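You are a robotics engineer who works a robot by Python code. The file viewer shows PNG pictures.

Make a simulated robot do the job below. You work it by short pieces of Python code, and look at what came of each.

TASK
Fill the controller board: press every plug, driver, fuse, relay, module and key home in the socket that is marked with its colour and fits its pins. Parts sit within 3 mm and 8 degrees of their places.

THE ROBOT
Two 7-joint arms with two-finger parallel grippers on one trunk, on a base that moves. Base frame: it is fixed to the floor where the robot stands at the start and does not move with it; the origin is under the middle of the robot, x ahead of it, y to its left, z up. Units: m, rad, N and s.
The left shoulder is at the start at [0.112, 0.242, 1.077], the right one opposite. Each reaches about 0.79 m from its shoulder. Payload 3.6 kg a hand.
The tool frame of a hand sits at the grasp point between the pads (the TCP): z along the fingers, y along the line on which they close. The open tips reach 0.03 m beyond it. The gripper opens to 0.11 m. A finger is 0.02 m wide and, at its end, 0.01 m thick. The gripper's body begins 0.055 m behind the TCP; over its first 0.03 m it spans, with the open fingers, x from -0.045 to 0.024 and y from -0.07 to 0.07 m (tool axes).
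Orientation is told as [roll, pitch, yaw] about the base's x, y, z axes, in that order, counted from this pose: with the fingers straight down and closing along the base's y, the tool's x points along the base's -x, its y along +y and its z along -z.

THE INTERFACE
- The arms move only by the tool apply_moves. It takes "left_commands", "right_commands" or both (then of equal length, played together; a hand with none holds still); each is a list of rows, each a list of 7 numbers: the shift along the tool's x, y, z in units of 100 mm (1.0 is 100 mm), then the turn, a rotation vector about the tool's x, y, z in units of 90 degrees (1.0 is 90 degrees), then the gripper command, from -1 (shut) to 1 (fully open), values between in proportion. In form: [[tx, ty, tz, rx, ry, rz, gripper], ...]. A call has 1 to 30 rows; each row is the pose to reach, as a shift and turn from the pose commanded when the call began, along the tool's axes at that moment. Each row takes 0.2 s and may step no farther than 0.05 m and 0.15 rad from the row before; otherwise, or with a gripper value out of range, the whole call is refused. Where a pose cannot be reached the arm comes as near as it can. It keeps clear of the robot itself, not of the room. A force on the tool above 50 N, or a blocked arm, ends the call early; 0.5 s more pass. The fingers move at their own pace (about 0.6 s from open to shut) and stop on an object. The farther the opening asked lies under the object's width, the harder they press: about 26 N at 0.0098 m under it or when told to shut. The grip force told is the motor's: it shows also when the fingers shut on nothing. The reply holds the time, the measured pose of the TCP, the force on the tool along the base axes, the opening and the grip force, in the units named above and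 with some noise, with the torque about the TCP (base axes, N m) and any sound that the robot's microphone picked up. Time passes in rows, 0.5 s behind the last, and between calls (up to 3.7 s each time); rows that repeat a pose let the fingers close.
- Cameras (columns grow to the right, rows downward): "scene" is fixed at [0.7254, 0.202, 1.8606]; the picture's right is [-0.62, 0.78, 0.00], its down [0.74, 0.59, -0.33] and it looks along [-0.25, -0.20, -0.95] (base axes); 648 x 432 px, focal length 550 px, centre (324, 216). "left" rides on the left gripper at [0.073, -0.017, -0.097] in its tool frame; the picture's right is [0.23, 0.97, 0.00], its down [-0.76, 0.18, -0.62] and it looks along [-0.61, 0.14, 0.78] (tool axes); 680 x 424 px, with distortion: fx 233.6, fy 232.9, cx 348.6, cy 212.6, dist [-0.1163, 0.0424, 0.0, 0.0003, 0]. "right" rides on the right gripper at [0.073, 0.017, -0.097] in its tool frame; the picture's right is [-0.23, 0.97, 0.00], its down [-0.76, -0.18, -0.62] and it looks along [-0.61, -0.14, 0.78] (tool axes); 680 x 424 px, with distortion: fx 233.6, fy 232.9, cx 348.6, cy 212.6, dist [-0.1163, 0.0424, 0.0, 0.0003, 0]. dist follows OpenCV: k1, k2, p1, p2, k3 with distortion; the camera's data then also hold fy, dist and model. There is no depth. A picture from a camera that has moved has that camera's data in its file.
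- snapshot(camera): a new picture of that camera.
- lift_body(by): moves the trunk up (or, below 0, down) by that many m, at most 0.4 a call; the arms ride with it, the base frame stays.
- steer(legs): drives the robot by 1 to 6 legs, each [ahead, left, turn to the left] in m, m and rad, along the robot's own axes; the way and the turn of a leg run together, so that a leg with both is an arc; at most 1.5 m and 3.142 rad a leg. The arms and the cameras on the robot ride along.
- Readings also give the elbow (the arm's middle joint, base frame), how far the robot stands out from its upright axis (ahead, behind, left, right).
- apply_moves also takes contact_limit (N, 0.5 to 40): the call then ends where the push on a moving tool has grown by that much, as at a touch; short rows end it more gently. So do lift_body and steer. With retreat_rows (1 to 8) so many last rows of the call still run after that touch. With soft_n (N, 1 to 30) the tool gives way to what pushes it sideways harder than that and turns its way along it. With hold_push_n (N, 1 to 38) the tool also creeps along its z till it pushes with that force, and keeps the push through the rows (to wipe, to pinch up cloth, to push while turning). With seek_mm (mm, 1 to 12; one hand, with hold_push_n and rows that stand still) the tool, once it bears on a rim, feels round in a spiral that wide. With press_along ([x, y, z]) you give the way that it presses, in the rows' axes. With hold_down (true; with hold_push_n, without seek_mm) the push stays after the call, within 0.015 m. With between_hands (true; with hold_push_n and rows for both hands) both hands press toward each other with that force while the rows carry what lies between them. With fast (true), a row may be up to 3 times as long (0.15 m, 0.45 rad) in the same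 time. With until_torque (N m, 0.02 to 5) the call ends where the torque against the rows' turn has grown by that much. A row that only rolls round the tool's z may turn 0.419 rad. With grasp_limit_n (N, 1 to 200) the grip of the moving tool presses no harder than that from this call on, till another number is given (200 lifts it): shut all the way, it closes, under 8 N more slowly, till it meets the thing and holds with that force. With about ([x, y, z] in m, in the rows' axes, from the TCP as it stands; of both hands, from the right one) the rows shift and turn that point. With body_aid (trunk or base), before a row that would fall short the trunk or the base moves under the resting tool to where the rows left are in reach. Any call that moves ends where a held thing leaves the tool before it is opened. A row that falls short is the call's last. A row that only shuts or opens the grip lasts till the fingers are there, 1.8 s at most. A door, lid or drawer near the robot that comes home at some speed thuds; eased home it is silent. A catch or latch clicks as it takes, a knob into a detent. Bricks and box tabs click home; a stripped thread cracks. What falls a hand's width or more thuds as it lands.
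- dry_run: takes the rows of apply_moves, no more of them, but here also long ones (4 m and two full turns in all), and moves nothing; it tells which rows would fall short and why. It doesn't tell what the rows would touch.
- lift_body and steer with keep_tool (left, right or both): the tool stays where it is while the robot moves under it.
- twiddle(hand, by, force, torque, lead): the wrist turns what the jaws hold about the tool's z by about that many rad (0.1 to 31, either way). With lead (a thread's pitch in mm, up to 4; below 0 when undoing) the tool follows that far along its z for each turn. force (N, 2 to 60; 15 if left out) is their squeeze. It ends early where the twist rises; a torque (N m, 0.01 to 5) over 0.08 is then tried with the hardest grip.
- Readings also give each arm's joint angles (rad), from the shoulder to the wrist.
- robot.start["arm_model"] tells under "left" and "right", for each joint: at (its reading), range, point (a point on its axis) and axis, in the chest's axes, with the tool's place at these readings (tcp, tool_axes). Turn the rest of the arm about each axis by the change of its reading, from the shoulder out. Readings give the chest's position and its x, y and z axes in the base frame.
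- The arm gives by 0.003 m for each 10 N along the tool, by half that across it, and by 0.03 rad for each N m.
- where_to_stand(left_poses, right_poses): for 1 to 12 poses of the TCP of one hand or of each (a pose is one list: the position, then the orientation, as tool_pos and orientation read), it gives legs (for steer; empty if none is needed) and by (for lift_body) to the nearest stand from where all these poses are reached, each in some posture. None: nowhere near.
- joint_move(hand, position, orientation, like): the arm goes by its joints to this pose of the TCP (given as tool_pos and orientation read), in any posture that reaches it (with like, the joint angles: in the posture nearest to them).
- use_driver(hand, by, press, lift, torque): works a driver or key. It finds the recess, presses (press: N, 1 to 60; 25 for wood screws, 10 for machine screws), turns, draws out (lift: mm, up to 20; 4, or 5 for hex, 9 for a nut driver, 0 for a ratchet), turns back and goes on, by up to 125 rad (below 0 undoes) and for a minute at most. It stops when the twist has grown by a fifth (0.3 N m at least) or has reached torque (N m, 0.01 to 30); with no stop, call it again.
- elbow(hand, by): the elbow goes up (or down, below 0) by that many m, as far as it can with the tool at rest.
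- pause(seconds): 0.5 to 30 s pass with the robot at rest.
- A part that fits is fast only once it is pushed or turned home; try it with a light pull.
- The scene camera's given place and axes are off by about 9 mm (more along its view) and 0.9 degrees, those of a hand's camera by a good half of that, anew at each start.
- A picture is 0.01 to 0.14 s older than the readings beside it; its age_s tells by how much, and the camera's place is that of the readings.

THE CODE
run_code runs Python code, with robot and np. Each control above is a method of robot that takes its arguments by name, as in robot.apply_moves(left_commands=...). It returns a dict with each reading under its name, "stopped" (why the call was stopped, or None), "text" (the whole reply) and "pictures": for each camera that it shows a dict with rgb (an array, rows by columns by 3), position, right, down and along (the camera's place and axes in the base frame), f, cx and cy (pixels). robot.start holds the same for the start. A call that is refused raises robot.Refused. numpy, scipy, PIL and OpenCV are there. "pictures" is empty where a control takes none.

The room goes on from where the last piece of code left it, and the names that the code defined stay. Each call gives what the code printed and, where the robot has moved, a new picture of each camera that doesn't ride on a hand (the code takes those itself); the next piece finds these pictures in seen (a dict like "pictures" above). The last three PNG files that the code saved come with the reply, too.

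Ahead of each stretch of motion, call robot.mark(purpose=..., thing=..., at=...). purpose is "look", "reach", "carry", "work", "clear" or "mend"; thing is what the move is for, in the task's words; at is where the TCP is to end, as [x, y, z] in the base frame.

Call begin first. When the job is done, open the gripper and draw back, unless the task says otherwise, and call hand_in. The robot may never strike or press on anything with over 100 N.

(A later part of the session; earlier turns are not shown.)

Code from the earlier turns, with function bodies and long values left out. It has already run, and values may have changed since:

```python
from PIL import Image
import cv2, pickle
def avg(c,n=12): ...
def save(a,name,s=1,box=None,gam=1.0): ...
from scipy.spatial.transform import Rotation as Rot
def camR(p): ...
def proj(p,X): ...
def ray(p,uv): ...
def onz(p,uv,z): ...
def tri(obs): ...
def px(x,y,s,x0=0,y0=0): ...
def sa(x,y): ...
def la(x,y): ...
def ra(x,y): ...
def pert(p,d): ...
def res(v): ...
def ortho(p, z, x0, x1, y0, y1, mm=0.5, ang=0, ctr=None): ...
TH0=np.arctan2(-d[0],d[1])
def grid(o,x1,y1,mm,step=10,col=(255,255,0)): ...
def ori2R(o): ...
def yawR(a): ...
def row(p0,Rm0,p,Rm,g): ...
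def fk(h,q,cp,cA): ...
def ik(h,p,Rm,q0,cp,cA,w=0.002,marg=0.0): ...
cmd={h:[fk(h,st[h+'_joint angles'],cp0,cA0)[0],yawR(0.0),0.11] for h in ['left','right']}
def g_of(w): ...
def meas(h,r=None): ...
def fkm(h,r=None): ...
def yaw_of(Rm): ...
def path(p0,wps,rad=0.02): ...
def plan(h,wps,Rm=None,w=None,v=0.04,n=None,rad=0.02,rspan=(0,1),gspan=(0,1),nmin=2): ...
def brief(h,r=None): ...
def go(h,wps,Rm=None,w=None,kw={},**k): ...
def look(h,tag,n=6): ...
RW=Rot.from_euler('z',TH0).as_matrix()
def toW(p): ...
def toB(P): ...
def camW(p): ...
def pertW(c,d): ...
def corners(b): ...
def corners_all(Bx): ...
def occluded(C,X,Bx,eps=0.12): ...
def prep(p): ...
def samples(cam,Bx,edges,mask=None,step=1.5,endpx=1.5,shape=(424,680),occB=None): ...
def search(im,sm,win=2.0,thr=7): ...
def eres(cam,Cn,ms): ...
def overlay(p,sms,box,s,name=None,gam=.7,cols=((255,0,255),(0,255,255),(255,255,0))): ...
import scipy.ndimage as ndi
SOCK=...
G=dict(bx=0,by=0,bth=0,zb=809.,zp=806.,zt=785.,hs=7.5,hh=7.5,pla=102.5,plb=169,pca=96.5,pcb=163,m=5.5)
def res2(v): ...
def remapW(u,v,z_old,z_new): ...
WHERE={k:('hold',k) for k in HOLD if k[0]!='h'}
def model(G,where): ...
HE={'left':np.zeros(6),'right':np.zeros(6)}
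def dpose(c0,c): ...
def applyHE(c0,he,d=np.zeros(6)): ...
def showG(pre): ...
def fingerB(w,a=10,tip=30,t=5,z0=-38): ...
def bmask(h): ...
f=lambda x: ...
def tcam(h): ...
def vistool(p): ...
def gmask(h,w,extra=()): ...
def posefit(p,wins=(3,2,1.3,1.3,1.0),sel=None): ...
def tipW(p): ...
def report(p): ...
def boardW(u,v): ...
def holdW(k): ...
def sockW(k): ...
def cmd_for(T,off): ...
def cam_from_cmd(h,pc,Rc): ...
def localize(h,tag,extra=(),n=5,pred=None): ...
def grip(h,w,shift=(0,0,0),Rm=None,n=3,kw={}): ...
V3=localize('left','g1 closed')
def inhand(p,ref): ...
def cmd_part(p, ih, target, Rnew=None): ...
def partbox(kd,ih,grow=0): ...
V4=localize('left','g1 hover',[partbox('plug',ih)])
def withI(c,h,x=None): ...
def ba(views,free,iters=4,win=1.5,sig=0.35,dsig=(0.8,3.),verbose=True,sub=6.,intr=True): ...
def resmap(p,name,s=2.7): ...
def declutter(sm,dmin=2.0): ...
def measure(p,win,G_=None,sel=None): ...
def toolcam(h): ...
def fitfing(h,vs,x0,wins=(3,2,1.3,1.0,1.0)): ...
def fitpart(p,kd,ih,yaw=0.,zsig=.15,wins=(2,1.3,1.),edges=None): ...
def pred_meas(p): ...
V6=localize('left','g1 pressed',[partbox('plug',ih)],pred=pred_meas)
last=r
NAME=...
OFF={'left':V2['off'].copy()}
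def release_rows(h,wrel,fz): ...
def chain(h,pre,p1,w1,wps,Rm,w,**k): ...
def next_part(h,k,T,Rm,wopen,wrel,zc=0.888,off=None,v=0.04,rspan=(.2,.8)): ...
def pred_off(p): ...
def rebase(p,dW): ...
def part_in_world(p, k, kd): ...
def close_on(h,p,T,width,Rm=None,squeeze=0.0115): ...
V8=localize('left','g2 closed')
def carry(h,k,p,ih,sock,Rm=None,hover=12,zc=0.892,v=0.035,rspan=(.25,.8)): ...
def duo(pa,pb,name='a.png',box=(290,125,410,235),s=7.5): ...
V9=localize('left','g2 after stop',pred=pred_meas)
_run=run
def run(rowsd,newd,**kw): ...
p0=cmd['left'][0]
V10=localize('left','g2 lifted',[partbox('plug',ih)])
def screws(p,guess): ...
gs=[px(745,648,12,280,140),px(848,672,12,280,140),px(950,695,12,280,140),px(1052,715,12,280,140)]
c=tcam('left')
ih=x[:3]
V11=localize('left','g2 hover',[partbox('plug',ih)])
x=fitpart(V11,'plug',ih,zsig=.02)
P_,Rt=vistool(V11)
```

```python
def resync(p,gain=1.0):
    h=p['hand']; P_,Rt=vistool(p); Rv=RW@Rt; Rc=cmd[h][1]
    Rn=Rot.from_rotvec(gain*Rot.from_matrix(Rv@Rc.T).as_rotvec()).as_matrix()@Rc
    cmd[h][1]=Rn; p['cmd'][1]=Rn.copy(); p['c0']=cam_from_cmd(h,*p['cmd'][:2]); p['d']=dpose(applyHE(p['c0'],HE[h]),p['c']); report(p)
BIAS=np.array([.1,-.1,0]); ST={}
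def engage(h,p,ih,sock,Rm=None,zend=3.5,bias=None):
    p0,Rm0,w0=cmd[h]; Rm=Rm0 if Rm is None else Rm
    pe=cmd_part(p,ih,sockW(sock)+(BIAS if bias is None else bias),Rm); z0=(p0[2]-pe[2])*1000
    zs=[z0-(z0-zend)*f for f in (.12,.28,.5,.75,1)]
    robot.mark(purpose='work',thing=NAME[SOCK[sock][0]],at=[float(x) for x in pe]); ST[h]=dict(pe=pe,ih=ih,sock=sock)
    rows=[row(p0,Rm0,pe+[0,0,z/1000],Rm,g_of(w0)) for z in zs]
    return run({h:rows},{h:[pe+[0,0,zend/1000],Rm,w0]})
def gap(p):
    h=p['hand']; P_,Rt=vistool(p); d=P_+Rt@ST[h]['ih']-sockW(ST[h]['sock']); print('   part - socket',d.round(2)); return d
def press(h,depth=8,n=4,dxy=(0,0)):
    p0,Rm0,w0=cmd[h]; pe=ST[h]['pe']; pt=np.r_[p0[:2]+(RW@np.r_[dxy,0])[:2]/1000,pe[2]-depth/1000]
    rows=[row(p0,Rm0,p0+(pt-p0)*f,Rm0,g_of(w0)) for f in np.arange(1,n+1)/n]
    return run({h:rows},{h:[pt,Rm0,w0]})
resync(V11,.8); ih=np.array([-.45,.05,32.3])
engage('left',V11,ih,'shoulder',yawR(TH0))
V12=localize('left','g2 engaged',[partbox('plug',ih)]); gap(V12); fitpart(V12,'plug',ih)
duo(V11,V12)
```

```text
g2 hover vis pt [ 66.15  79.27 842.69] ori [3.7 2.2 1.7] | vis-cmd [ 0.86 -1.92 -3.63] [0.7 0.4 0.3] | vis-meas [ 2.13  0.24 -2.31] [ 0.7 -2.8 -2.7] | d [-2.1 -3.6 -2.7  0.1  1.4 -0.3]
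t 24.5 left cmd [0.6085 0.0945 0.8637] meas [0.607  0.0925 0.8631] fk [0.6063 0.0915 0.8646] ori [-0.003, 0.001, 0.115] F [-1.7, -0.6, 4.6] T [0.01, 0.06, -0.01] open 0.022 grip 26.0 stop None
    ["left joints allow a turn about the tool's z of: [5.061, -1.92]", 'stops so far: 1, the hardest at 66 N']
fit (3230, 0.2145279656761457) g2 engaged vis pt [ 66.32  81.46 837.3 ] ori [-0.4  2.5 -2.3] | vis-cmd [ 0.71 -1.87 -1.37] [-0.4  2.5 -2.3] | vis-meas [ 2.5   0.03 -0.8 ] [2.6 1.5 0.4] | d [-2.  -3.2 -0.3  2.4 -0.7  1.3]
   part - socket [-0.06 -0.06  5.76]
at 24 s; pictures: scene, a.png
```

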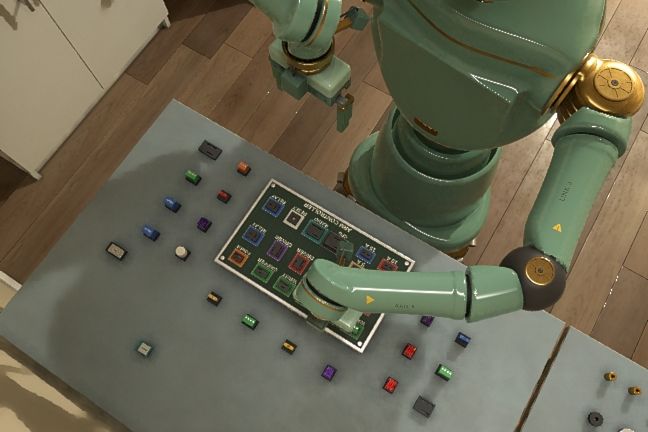

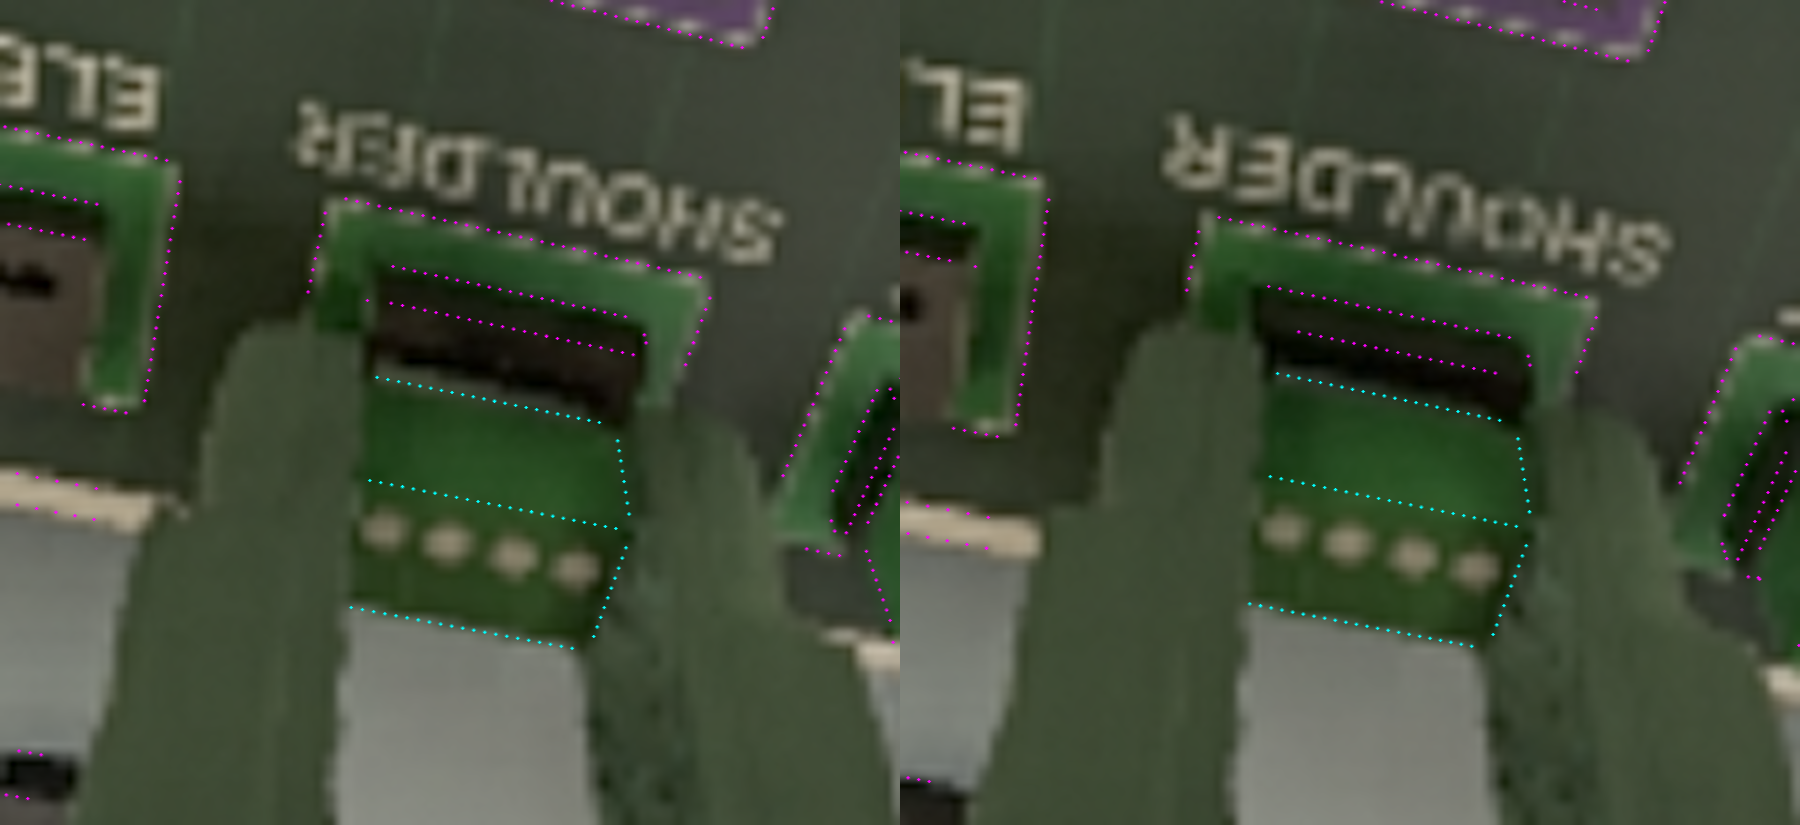

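```python
def press(h,F=17,depth=10,step=2.4,dxy=(0,0)):
    p0,Rm0,w0=cmd[h]; pe=ST[h]['pe']; pt=np.r_[p0[:2]+(RW@np.r_[dxy,0])[:2]/1000,pe[2]-depth/1000]
    n=int(np.ceil((p0[2]-pt[2])*1000/step)); rows=[row(p0,Rm0,np.r_[pt[:2],p0[2]+(pt[2]-p0[2])*f],Rm0,g_of(w0)) for f in np.arange(1,n+1)/n]
    r=_run({h:rows},{h:[pt,Rm0,w0]},contact_limit=float(max(3,F-max(0,last[h+'_contact_force'][2]))))
    if r['stopped']:
        if 'as much as was asked' not in r['stopped']: raise RuntimeError(r['stopped'])
        cmd[h][0]=np.r_[pt[:2],pe[2]]
    return r
def brief(h,r=None):
    r=r or last
    print('t %.1f'%r['t'],h,'cmd',cmd[h][0],'meas',r[h+'_tool_pos'],'F',r[h+'_contact_force'],'T',r[h+'_ft_torque'],'open',r[h+'_opening'],'grip',r[h+'_grip_force'],'q',np.round(r[h+'_joint angles'],2).tolist())
    known=('t:','left','right','trunk travel','robot x','stands out','chest ','stops so far')
    ex=[l[:110] for l in r['text'].split('\n') if not l.startswith(known)]
    if ex: print('   ',ex)
r=press('left')
V13=localize('left','g2 pressed',[partbox('plug',ih)],pred=pred_meas); gap(V13); print(fitpart(V13,'plug',ih))
duo(V12,V13)
```

```text
t 26.3 left cmd [0.6085 0.0945 0.8502] meas [0.6083, 0.0925, 0.8581] F [-2.1, 1.8, 2.1] T [0.01, 0.09, -0.04] open 0.022 grip 26.1 q [1.81, 0.31, -1.62, 1.27, 2.14, -1.82, 1.64]
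    ['heard: snap', 'stopped in row 6 (left hand): the force on the tool changed by as much as was asked; the commanded pose now li']
fit (3321, 0.2168801073526579) g2 pressed vis pt [ 66.35  81.64 831.7 ] ori [-0.1  2.3 -2.7] | vis-cmd [ 0.74 -1.69 -3.46] [-0.1  2.3 -2.7] | vis-meas [ 1.26  0.31 -1.4 ] [ 0.9  0.3 -0.1] | d [-2.  -3.1 -2.4  2.2 -0.8  1.8]
   part - socket [-0.04  0.12  0.17]
[-0.4843  0.0885 32.3406  3.4399]
at 26 s; pictures: scene, a.png
```

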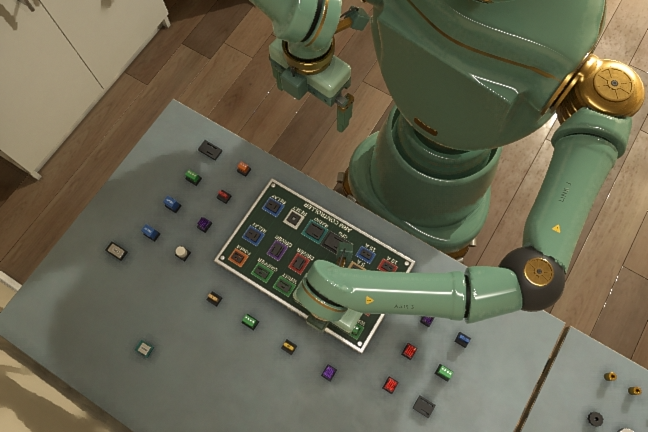

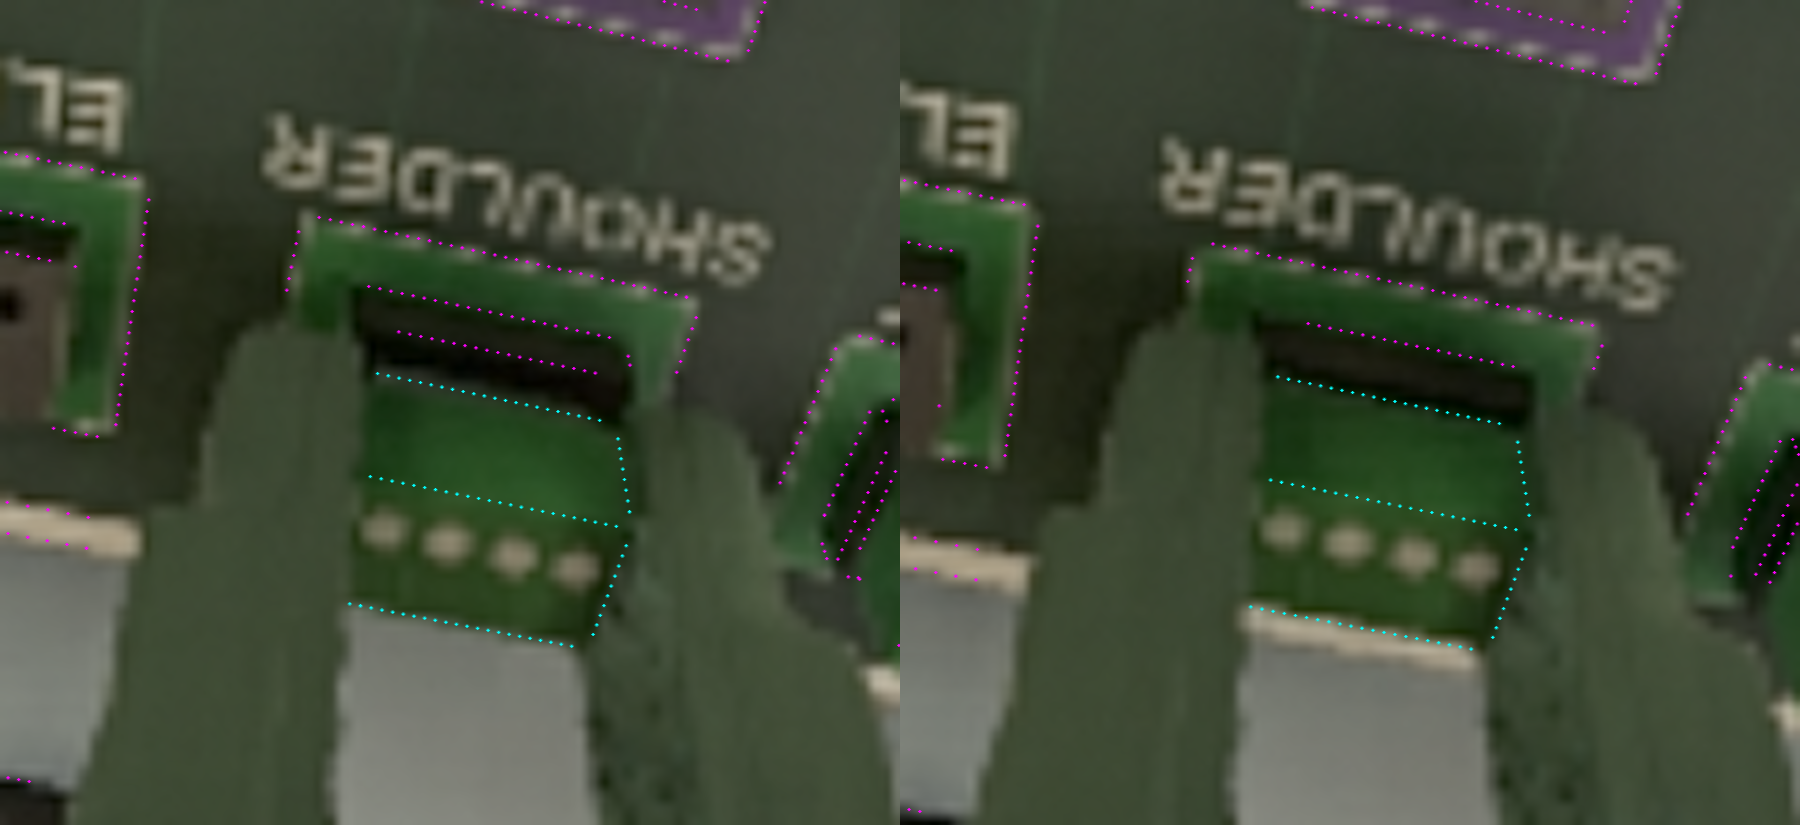

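```python
def release_rows(h,wrel,fz):
    p0,Rm0,w0=cmd[h]; up=max(0,fz-1)*0.0005; p1=p0+[0,0,up]; rows=[]
    if fz>5: rows=[row(p0,Rm0,p0+[0,0,up*.75],Rm0,g_of(w0)),row(p0,Rm0,p1,Rm0,g_of(w0))]
    else: p1=p0.copy()
    return rows+[row(p0,Rm0,p1,Rm0,g_of(wrel))],p1
def settle_off(p):
    h=p['hand']; OFF[h]=p['off'].copy(); OFF[h][2]-=last[h+'_contact_force'][2]*.5; print('OFF',OFF[h].round(2))
WHERE['g2']=('sock','shoulder'); settle_off(V13)
next_part('left','g3',holdW('g3')+[0,0,10],yawR(TH0),0.035,0.032)
V14=localize('left','g3 grasp'); print(tipW(V14)-holdW('g3'))
overlay(V14,[V14['sm']],(0,0,680,300),2.7,'a.png');
Image.fromarray(np.vstack([overlay(V4,[],(515,30,680,130),8),overlay(V4,[],(425,140,590,260),8)])).save('b.png')
```

```text
OFF [ 0.74 -1.69 -4.51]
t 29.4 left cmd [0.5605 0.3225 0.8446] meas [0.5607, 0.3193, 0.8425] F [0.5, 0.7, 0.2] T [0.02, -0.05, -0.01] open 0.035 grip 0.0 q [1.74, 0.94, -1.58, 1.62, 2.07, -1.8, 1.35]
<string>:51: RuntimeWarning: invalid value encountered in cast
fit (978, 0.21558846507587304) g3 grasp vis pt [ 46.65 314.57 815.44] ori [ 2.9 -0.8 -5.1] | vis-cmd [ 2.01 -0.77 -4.11] [ 2.9 -0.8 -5.1] | vis-meas [ 2.22  2.35 -2.06] [ 0.9 -2.8 -0.5] | d [-1.2 -2.3 -3.3 -1.6 -0.6  5. ]
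[ 1.2736  0.9197 10.3991]
at 29 s; pictures: scene, a.png, b.png
```

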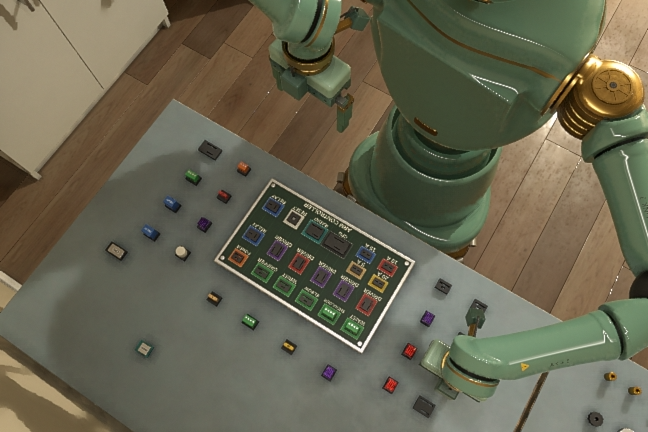

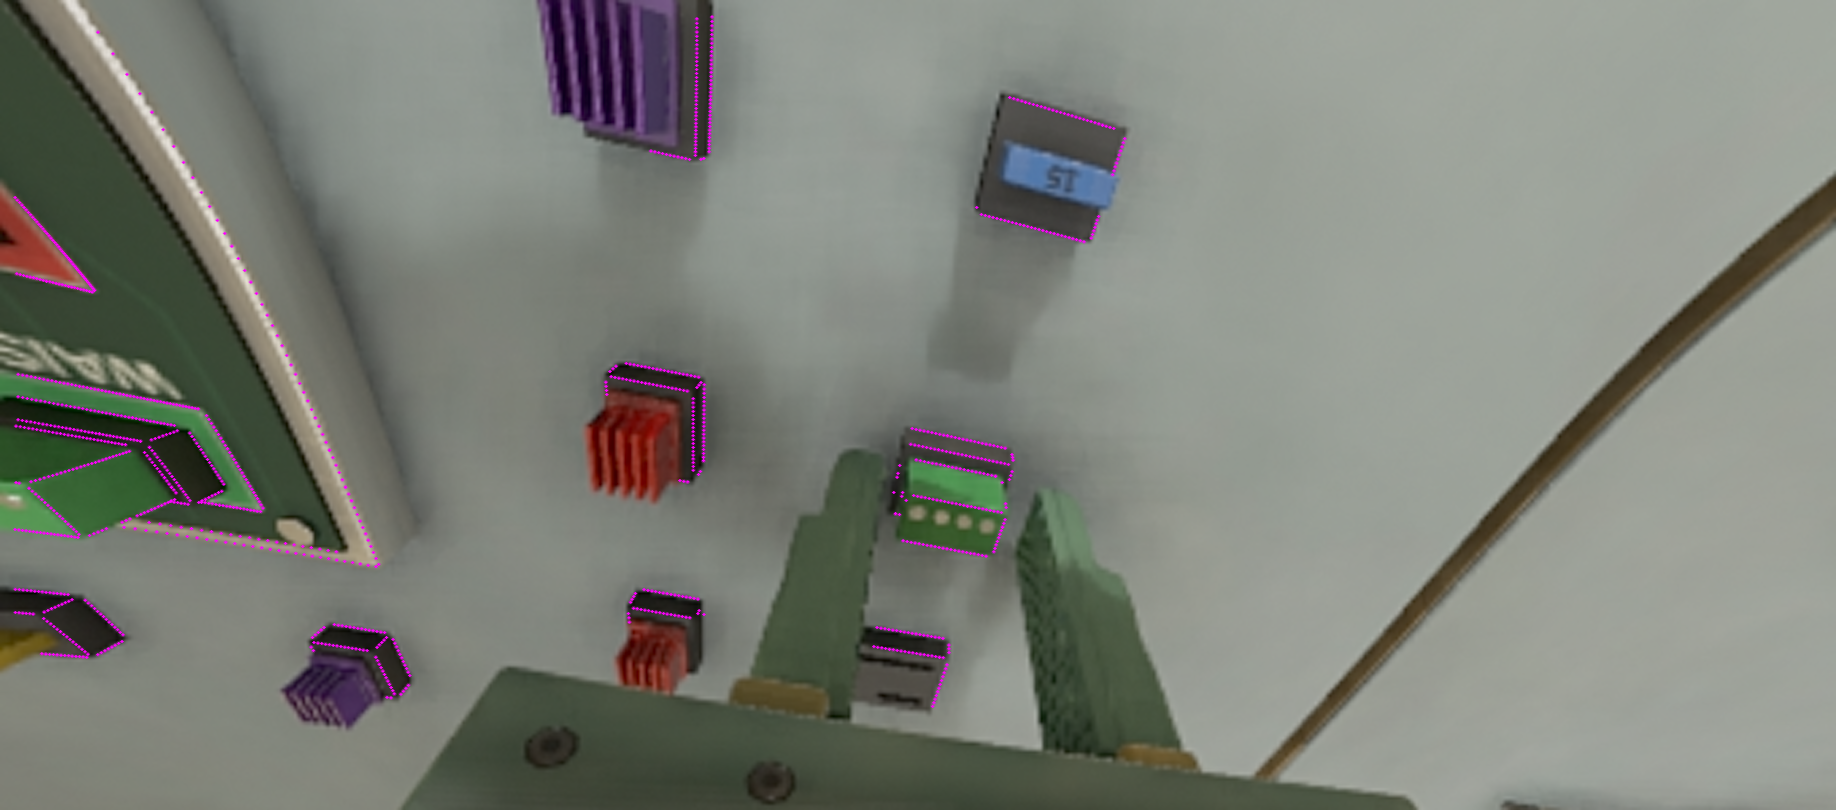

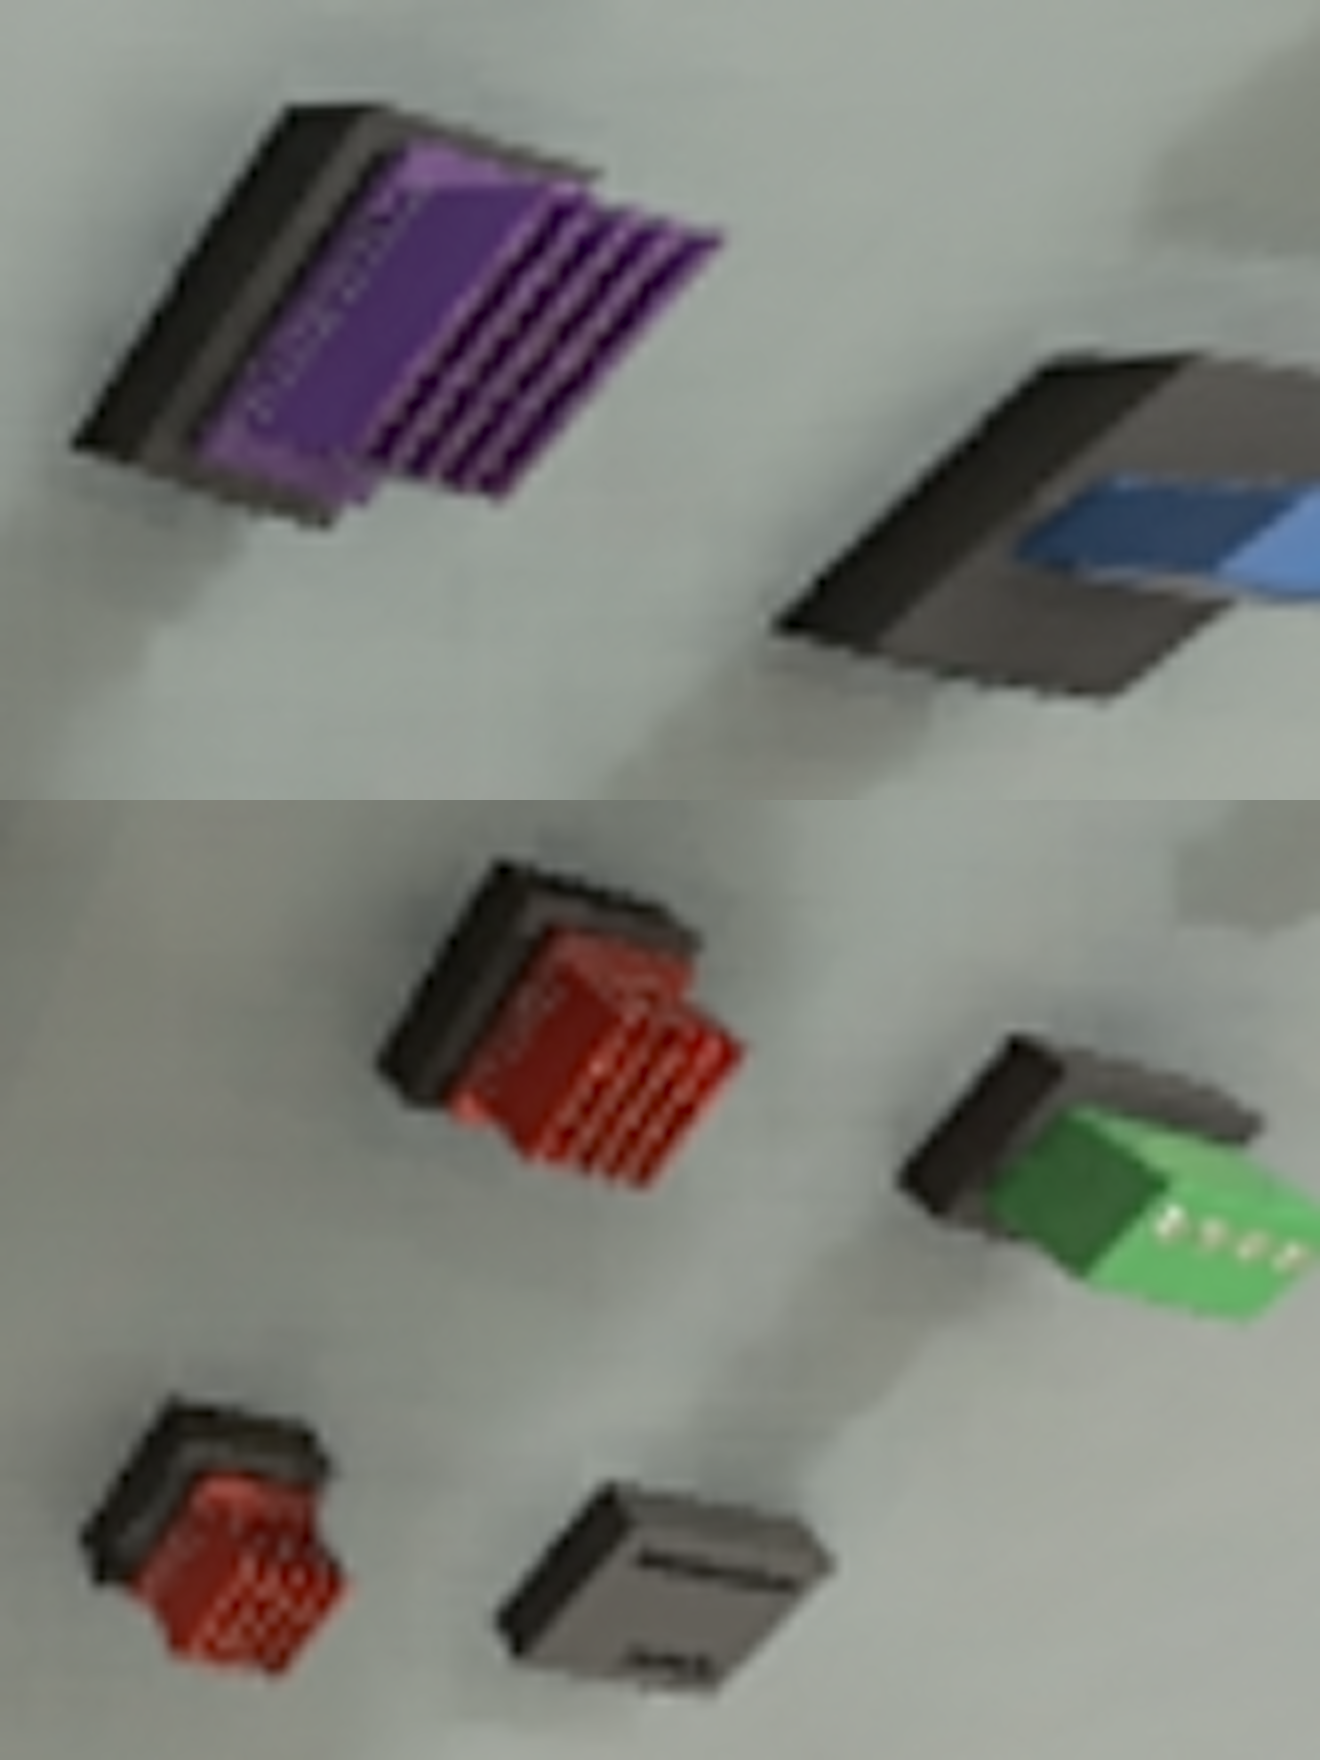

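```python
import warnings; warnings.filterwarnings('ignore')
def close_on(h,p,T,width,Rm=None,squeeze=0.012,tol=(1.5,.5,1.2),kw={}):
    p0,Rm0,w0=cmd[h]; Rm=Rm0 if Rm is None else Rm; d=T-tipW(p); dt=vistool(p)[1].T@d; print('shift',d.round(2))
    p1=p0+RW@d/1000; wc=max(width-squeeze,0); rows=[]
    if (np.abs(dt)>tol).any(): rows=[row(p0,Rm0,p1,Rm,g_of(w0))]*(2 if np.abs(d).max()>1.6 else 1)
    else: p1=p0; Rm=Rm0
    rows+=[row(p0,Rm0,p1,Rm,g_of(wc))]
    r=run({h:rows},{h:[p1,Rm,wc]},**kw)
    assert abs(r[h+'_opening']-width+.0005)<.0016,'opening is off'
    return r
def sane(p,lim=4):
    h=p['hand']; pm,Rm=meas(h,p['read']); e=tipW(p)-toW(pm+Rm@[0,0,.025])-VM[h]
    assert np.abs(e).max()<lim and len(p['ms']['m'])>300,'fit is doubtful %s'%e
VM={'left':np.array([2,1.2,-1.8])}
robot.mark(purpose='reach',thing='green plug',at=list(cmd['left'][0]))
close_on('left',V14,holdW('g3')+[0,0,10],0.0222)
V15=localize('left','g3 closed'); sane(V15)
ih0=inhand(V15,holdW('g3')); x=fitpart(V15,'plug',ih0,zsig=.05); print(ih0,x); ih=x[:3]
carry('left','g3',V15,ih,'elbow',zc=0.89)
V16=localize('left','g3 hover',[partbox('plug',ih)]); sane(V16)
x=fitpart(V16,'plug',ih,zsig=.05); P_,Rt=vistool(V16); print(x,'part - socket',P_+Rt@x[:3]-sockW('elbow'))
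duo(V15,V16)
```

```text
shift [-1.27 -0.92 -0.4 ]
t 30.0 left cmd [0.5593 0.3214 0.8442] meas [0.5608, 0.3175, 0.8425] F [-0.2, 0.1, -0.2] T [0.01, -0.01, -0.02] open 0.0219 grip 26.4 q [1.74, 0.94, -1.58, 1.62, 2.07, -1.8, 1.36]
fit (956, 0.21710804937362888) g3 closed vis pt [ 45.56 313.31 815.68] ori [ 3.7 -0.5 -5.3] | vis-cmd [ 2.2  -1.11 -3.47] [ 3.7 -0.5 -5.3] | vis-meas [ 1.27  2.88 -1.82] [ 1.7 -3.5 -0.7] | d [-1.  -2.8 -2.7 -1.4  0.   5.8]
[ 0.1932  0.3045 35.6418] [ 0.4104  0.3657 35.644   6.2584]
t 33.2 left cmd [0.6138 0.0438 0.8753] meas [0.6134, 0.0407, 0.8741] F [-0.3, -0.1, 0.3] T [-0.04, -0.04, -0.01] open 0.0219 grip 26.0 q [1.83, 0.16, -1.62, 1.12, 2.18, -1.84, 1.66]
fit (1420, 0.24405489876043043) g3 hover vis pt [ 67.8   31.13 846.35] ori [-3.  20.3 -5.2] | vis-cmd [ 2.88 -1.22 -4.  ] [-3.  20.3 -5.2] | vis-meas [ 3.68  1.91 -2.75] [ 1.  20.3  0.5] | d [ 2.3 -2.1 -1.5 20.4 -1.3  4.5]
[ 0.3361  0.3656 35.6466 -3.8262] part - socket [ 0.5333 -0.1763 11.4744]
at 33 s; pictures: scene, a.png
```

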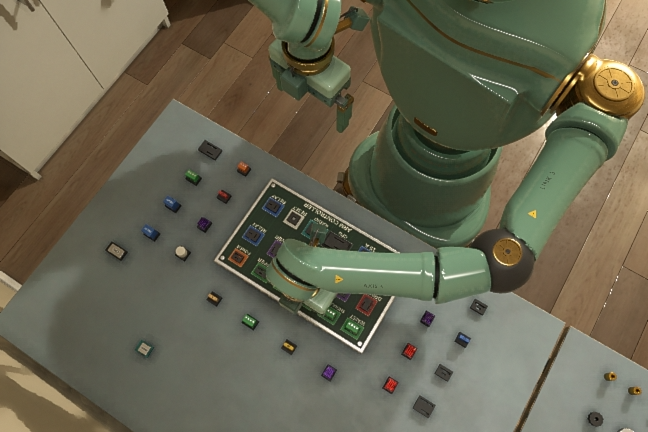

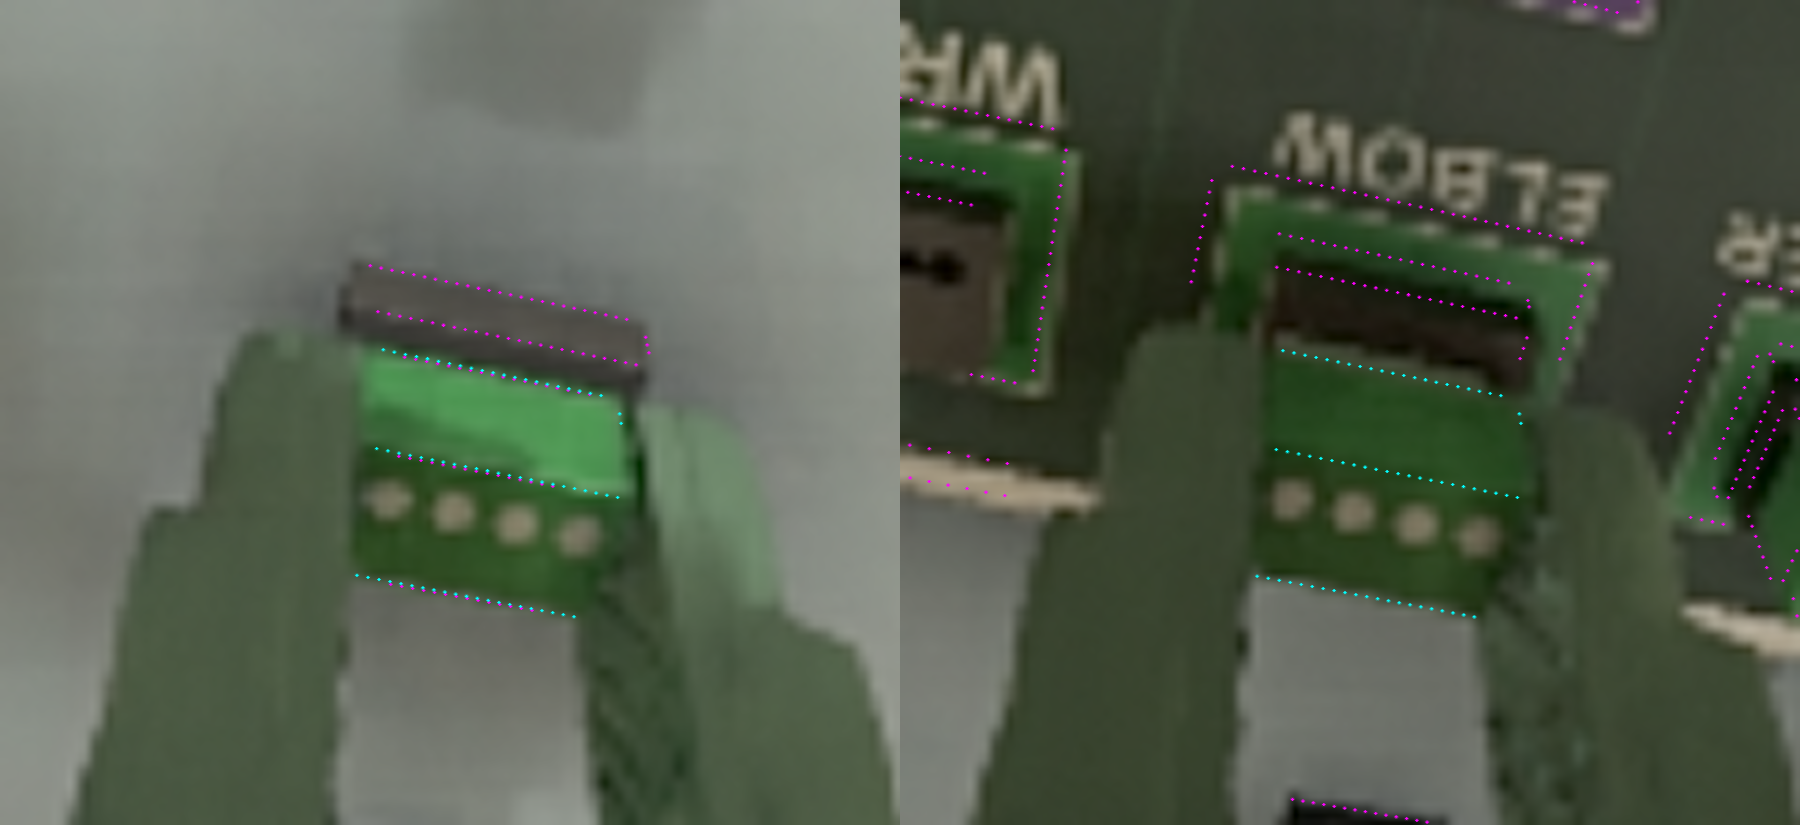

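```python
def coarse(p,rng_=(4,4,3),step=(.7,.7,1.5)):
    im=prep(p); gx=np.stack([ndi.gaussian_filter(im[...,k],.9,order=(0,1)) for k in range(3)],-1); gy=np.stack([ndi.gaussian_filter(im[...,k],.9,order=(1,0)) for k in range(3)],-1)
    Bx,E,N=model(G,p['where']); sm=declutter(samples(p['c'],Bx,E,p['mask'],step=3,shape=p['rgb'].shape),1.7); Cn=corners_all(Bx)
    X=Cn[sm['bi'],sm['a']]*(1-sm['t'])+Cn[sm['bi'],sm['b']]*sm['t']
    D=np.stack(np.meshgrid(*[np.arange(-r_,r_+1e-6,s_) for r_,s_ in zip(rng_,step)],indexing='ij'),-1).reshape(-1,3)
    uv=proj(p['c'],X[None]-D[:,None]).astype(np.float32)
    a=cv2.remap(gx,uv[...,0],uv[...,1],cv2.INTER_LINEAR); b=cv2.remap(gy,uv[...,0],uv[...,1],cv2.INTER_LINEAR)
    gn=np.linalg.norm(a*sm['n'][None,:,0:1]+b*sm['n'][None,:,1:2],axis=-1); sc=np.sqrt(np.minimum(gn,40)).mean(1)
    return D[sc.argmax()]
def quality(p):
    ms=measure(p,1.3); r=eres(p['c'],corners_all(model(G,p['where'])[0]),ms)/ms['w']; return float((np.abs(r)<.6).sum()/len(p['sm']['uv']))
def refit(p,c_init=None,rng_=(4,4,3)):
    if c_init is not None: p['c']=c_init
    p['c']=pertW(p['c'],np.r_[coarse(p,rng_),0,0,0]); n=posefit(p,(2,1.5,1.3,1.0)); p['q']=quality(p); print('q %.2f n %d'%(p['q'],n[0]),end=' '); report(p)
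def pred_meas(p):
    h=p['hand']; pm,Rm=meas(h,p['read']); ct=tcam(h); Rw=RW.T@Rm; c=dict(ct)
    c['position']=toW(pm)+VM[h]+Rw@ct['position']; c['R']=Rw@ct['R']; return c
def localize(h,tag,extra=(),n=5,pred=None,rng_=(4,4,3)):
    p=look(h,tag,n); p['c0']=cam_from_cmd(h,*cmd[h][:2]); p['where']=dict(WHERE); p['mask']=gmask(h,last[h+'_opening']*1000,extra)
    refit(p,pred_meas(p),rng_); return p
def report(p):
    h=p['hand']; P_,Rt=vistool(p); T=tipW(p); e=yaw_of(Rt)*1000
    pm,Rm=meas(h,p['read']); pc,Rc=p['cmd'][:2]
    p['off']=T-toW(pc+Rc@[0,0,.025]); p['eoff']=Rot.from_matrix(Rt@(RW.T@Rc).T).as_rotvec()*1000; p['emeas']=Rot.from_matrix(Rt@(RW.T@Rm).T).as_rotvec()*1000
    print(p['tag'],'pt',T.round(2),'ori',e.round(1),'| -cmd',p['off'].round(1),p['eoff'].round(1),'| -meas',(T-toW(pm+Rm@[0,0,.025])).round(1),p['emeas'].round(1))
def sane(p,lim=4,q=.55):
    h=p['hand']; pm,Rm=meas(h,p['read']); e=tipW(p)-toW(pm+Rm@[0,0,.025])-VM[h]
    assert np.abs(e).max()<lim and p['q']>q and np.abs(p['emeas']).max()<11,'fit is doubtful %s'%e
print(quality(V16))
for p in(V16,V15,V14,V13,V11): refit(p,pred_meas(p))
x=fitpart(V16,'plug',ih,zsig=.05); P_,Rt=vistool(V16); print(x,'part - socket',P_+Rt@x[:3]-sockW('elbow'))
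duo(V15,V16)
```

```text
0.3003308729956732
q 0.81 n 3282 g3 hover pt [ 65.83  29.4  846.18] ori [-2.2 -0.7 -5.2] | -cmd [ 0.9 -2.9 -4.2] [-2.2 -0.7 -5.2] | -meas [ 1.7  0.2 -2.9] [ 1.8 -0.7  0.4]
q 0.76 n 956 g3 closed pt [ 45.57 313.31 815.68] ori [ 3.7 -0.4 -5.3] | -cmd [ 2.2 -1.1 -3.5] [ 3.7 -0.5 -5.3] | -meas [ 1.3  2.9 -1.8] [ 1.7 -3.5 -0.7]
q 0.76 n 979 g3 grasp pt [ 46.65 314.57 815.44] ori [ 2.9 -0.8 -5.1] | -cmd [ 2.  -0.8 -4.1] [ 2.9 -0.8 -5.1] | -meas [ 2.2  2.3 -2.1] [ 0.9 -2.8 -0.5]
q 0.85 n 3321 g2 pressed pt [ 66.35  81.64 831.7 ] ori [-0.1  2.3 -2.7] | -cmd [ 0.7 -1.7 -3.5] [-0.1  2.3 -2.7] | -meas [ 1.3  0.3 -1.4] [ 0.9  0.3 -0.1]
q 0.86 n 3174 g2 hover pt [ 66.15  79.27 842.69] ori [3.7 2.2 1.7] | -cmd [ 0.9 -1.9 -3.6] [0.7 0.4 0.3] | -meas [ 2.1  0.2 -2.3] [ 0.7 -2.8 -2.7]
[ 0.3361  0.3656 35.6466 -3.8262] part - socket [-1.2122 -1.8991 11.301 ]
at 33 s; pictures: a.png
```

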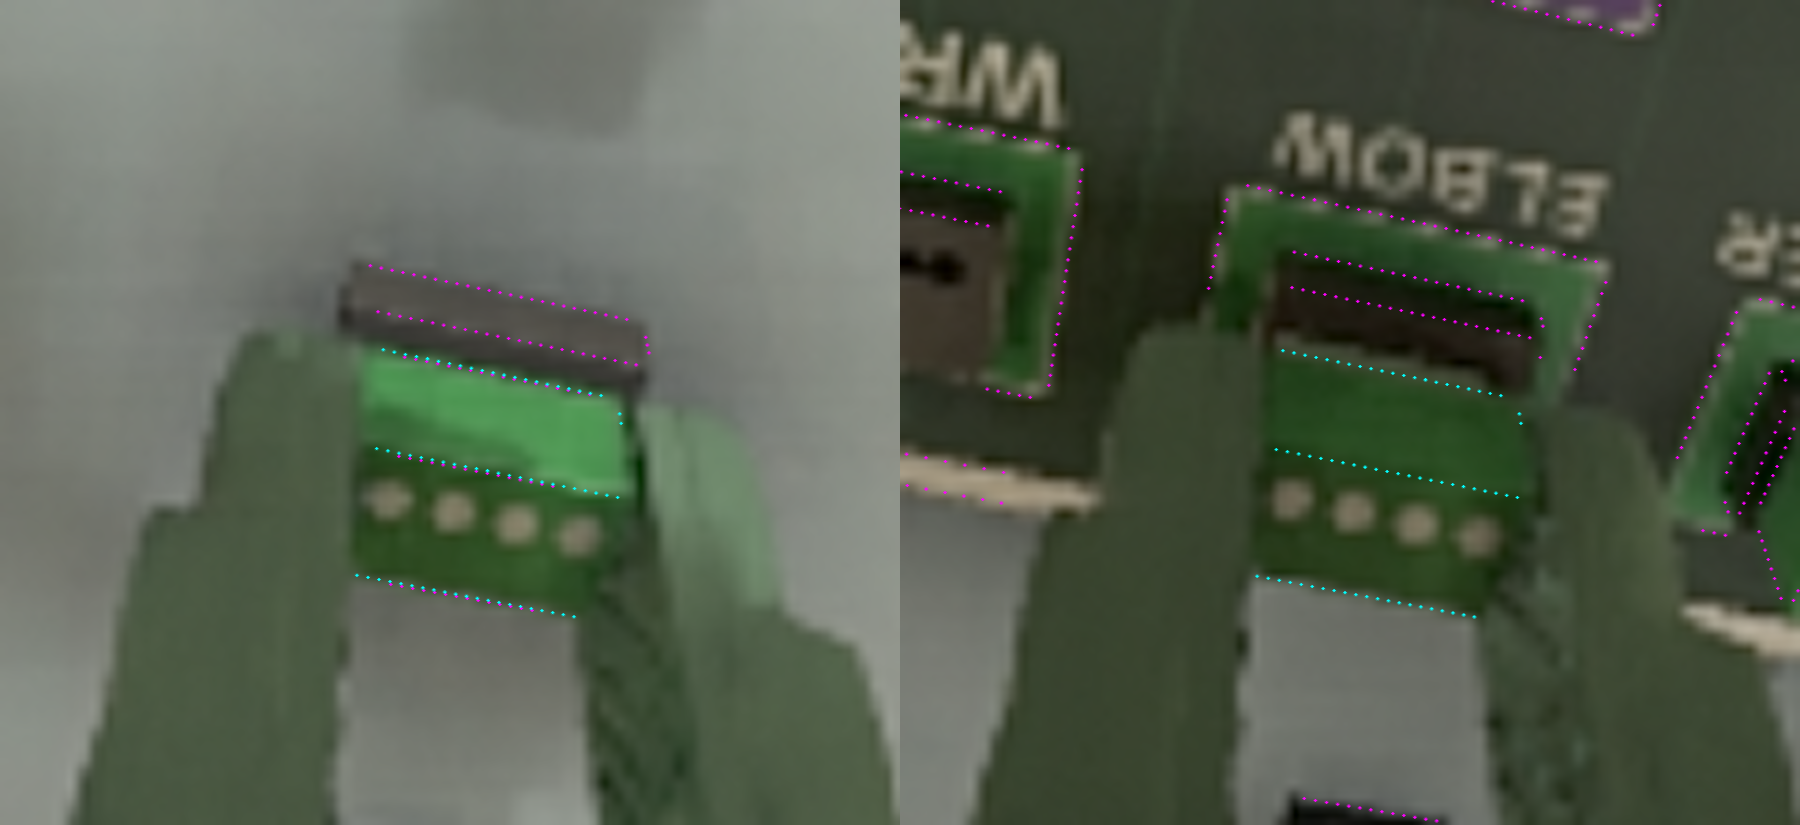

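```python
def insert(h,p,ih,sock,Rm=None,F=17,bias=(0,0,0),depth=12):
    p0,Rm0,w0=cmd[h]; Rm=Rm0 if Rm is None else Rm
    pe=cmd_part(p,ih,sockW(sock)+np.array(bias),Rm); z0=(p0[2]-pe[2])*1000; zs=[z0-.8,z0-2.0]
    while zs[-1]>-depth: zs.append(zs[-1]-(1.8 if zs[-1]>4 else 2.4))
    robot.mark(purpose='work',thing=NAME[SOCK[sock][0]],at=[float(x) for x in pe]); ST[h]=dict(pe=pe,ih=ih,sock=sock)
    rows=[row(p0,Rm0,pe+[0,0,z/1000],Rm,g_of(w0)) for z in zs]
    r=_run({h:rows},{h:[pe+[0,0,zs[-1]/1000],Rm,w0]},contact_limit=F)
    if r['stopped']:
        if 'as much as was asked' not in r['stopped']: raise RuntimeError(r['stopped'])
        cmd[h][0]=pe.copy()
    return 'snap' in r['text'] or 'click' in r['text']
resync(V16,.8); ih=np.array([.37,.05,35.64])
print(insert('left',V16,ih,'elbow',yawR(TH0-.001)))
V17=localize('left','g3 pressed',[partbox('plug',ih)]); gap(V17); print(fitpart(V17,'plug',ih))
duo(V16,V17)
```

```text
g3 hover pt [ 65.83  29.4  846.18] ori [-2.2 -0.7 -5.2] | -cmd [ 0.9 -2.9 -4.2] [-0.4 -0.1 -1. ] | -meas [ 1.7  0.2 -2.9] [ 1.8 -0.7  0.4]
t 36.0 left cmd [0.6148 0.0461 0.8511] meas [0.6143, 0.0426, 0.8603] F [0.9, -1.1, 1.8] T [0.01, 0.0, 0.02] open 0.0219 grip 25.9 q [1.81, 0.16, -1.62, 1.12, 2.15, -1.82, 1.64]
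    ['heard: snap', 'stopped in row 12 (left hand): the force on the tool changed by as much as was asked; the commanded pose now l']
True
q 0.79 n 3368 g3 pressed pt [ 67.72  31.78 834.05] ori [-3.1 -1.8 -4.7] | -cmd [ 1.5 -2.7 -5. ] [-3.1 -1.8 -3.7] | -meas [ 2.4  0.8 -1.2] [ 0.9  0.2 -1.1]
   part - socket [ 0.65  0.15 -0.82]
[ 0.3692  0.1548 35.6491  4.6373]
at 36 s; pictures: scene, a.png
```

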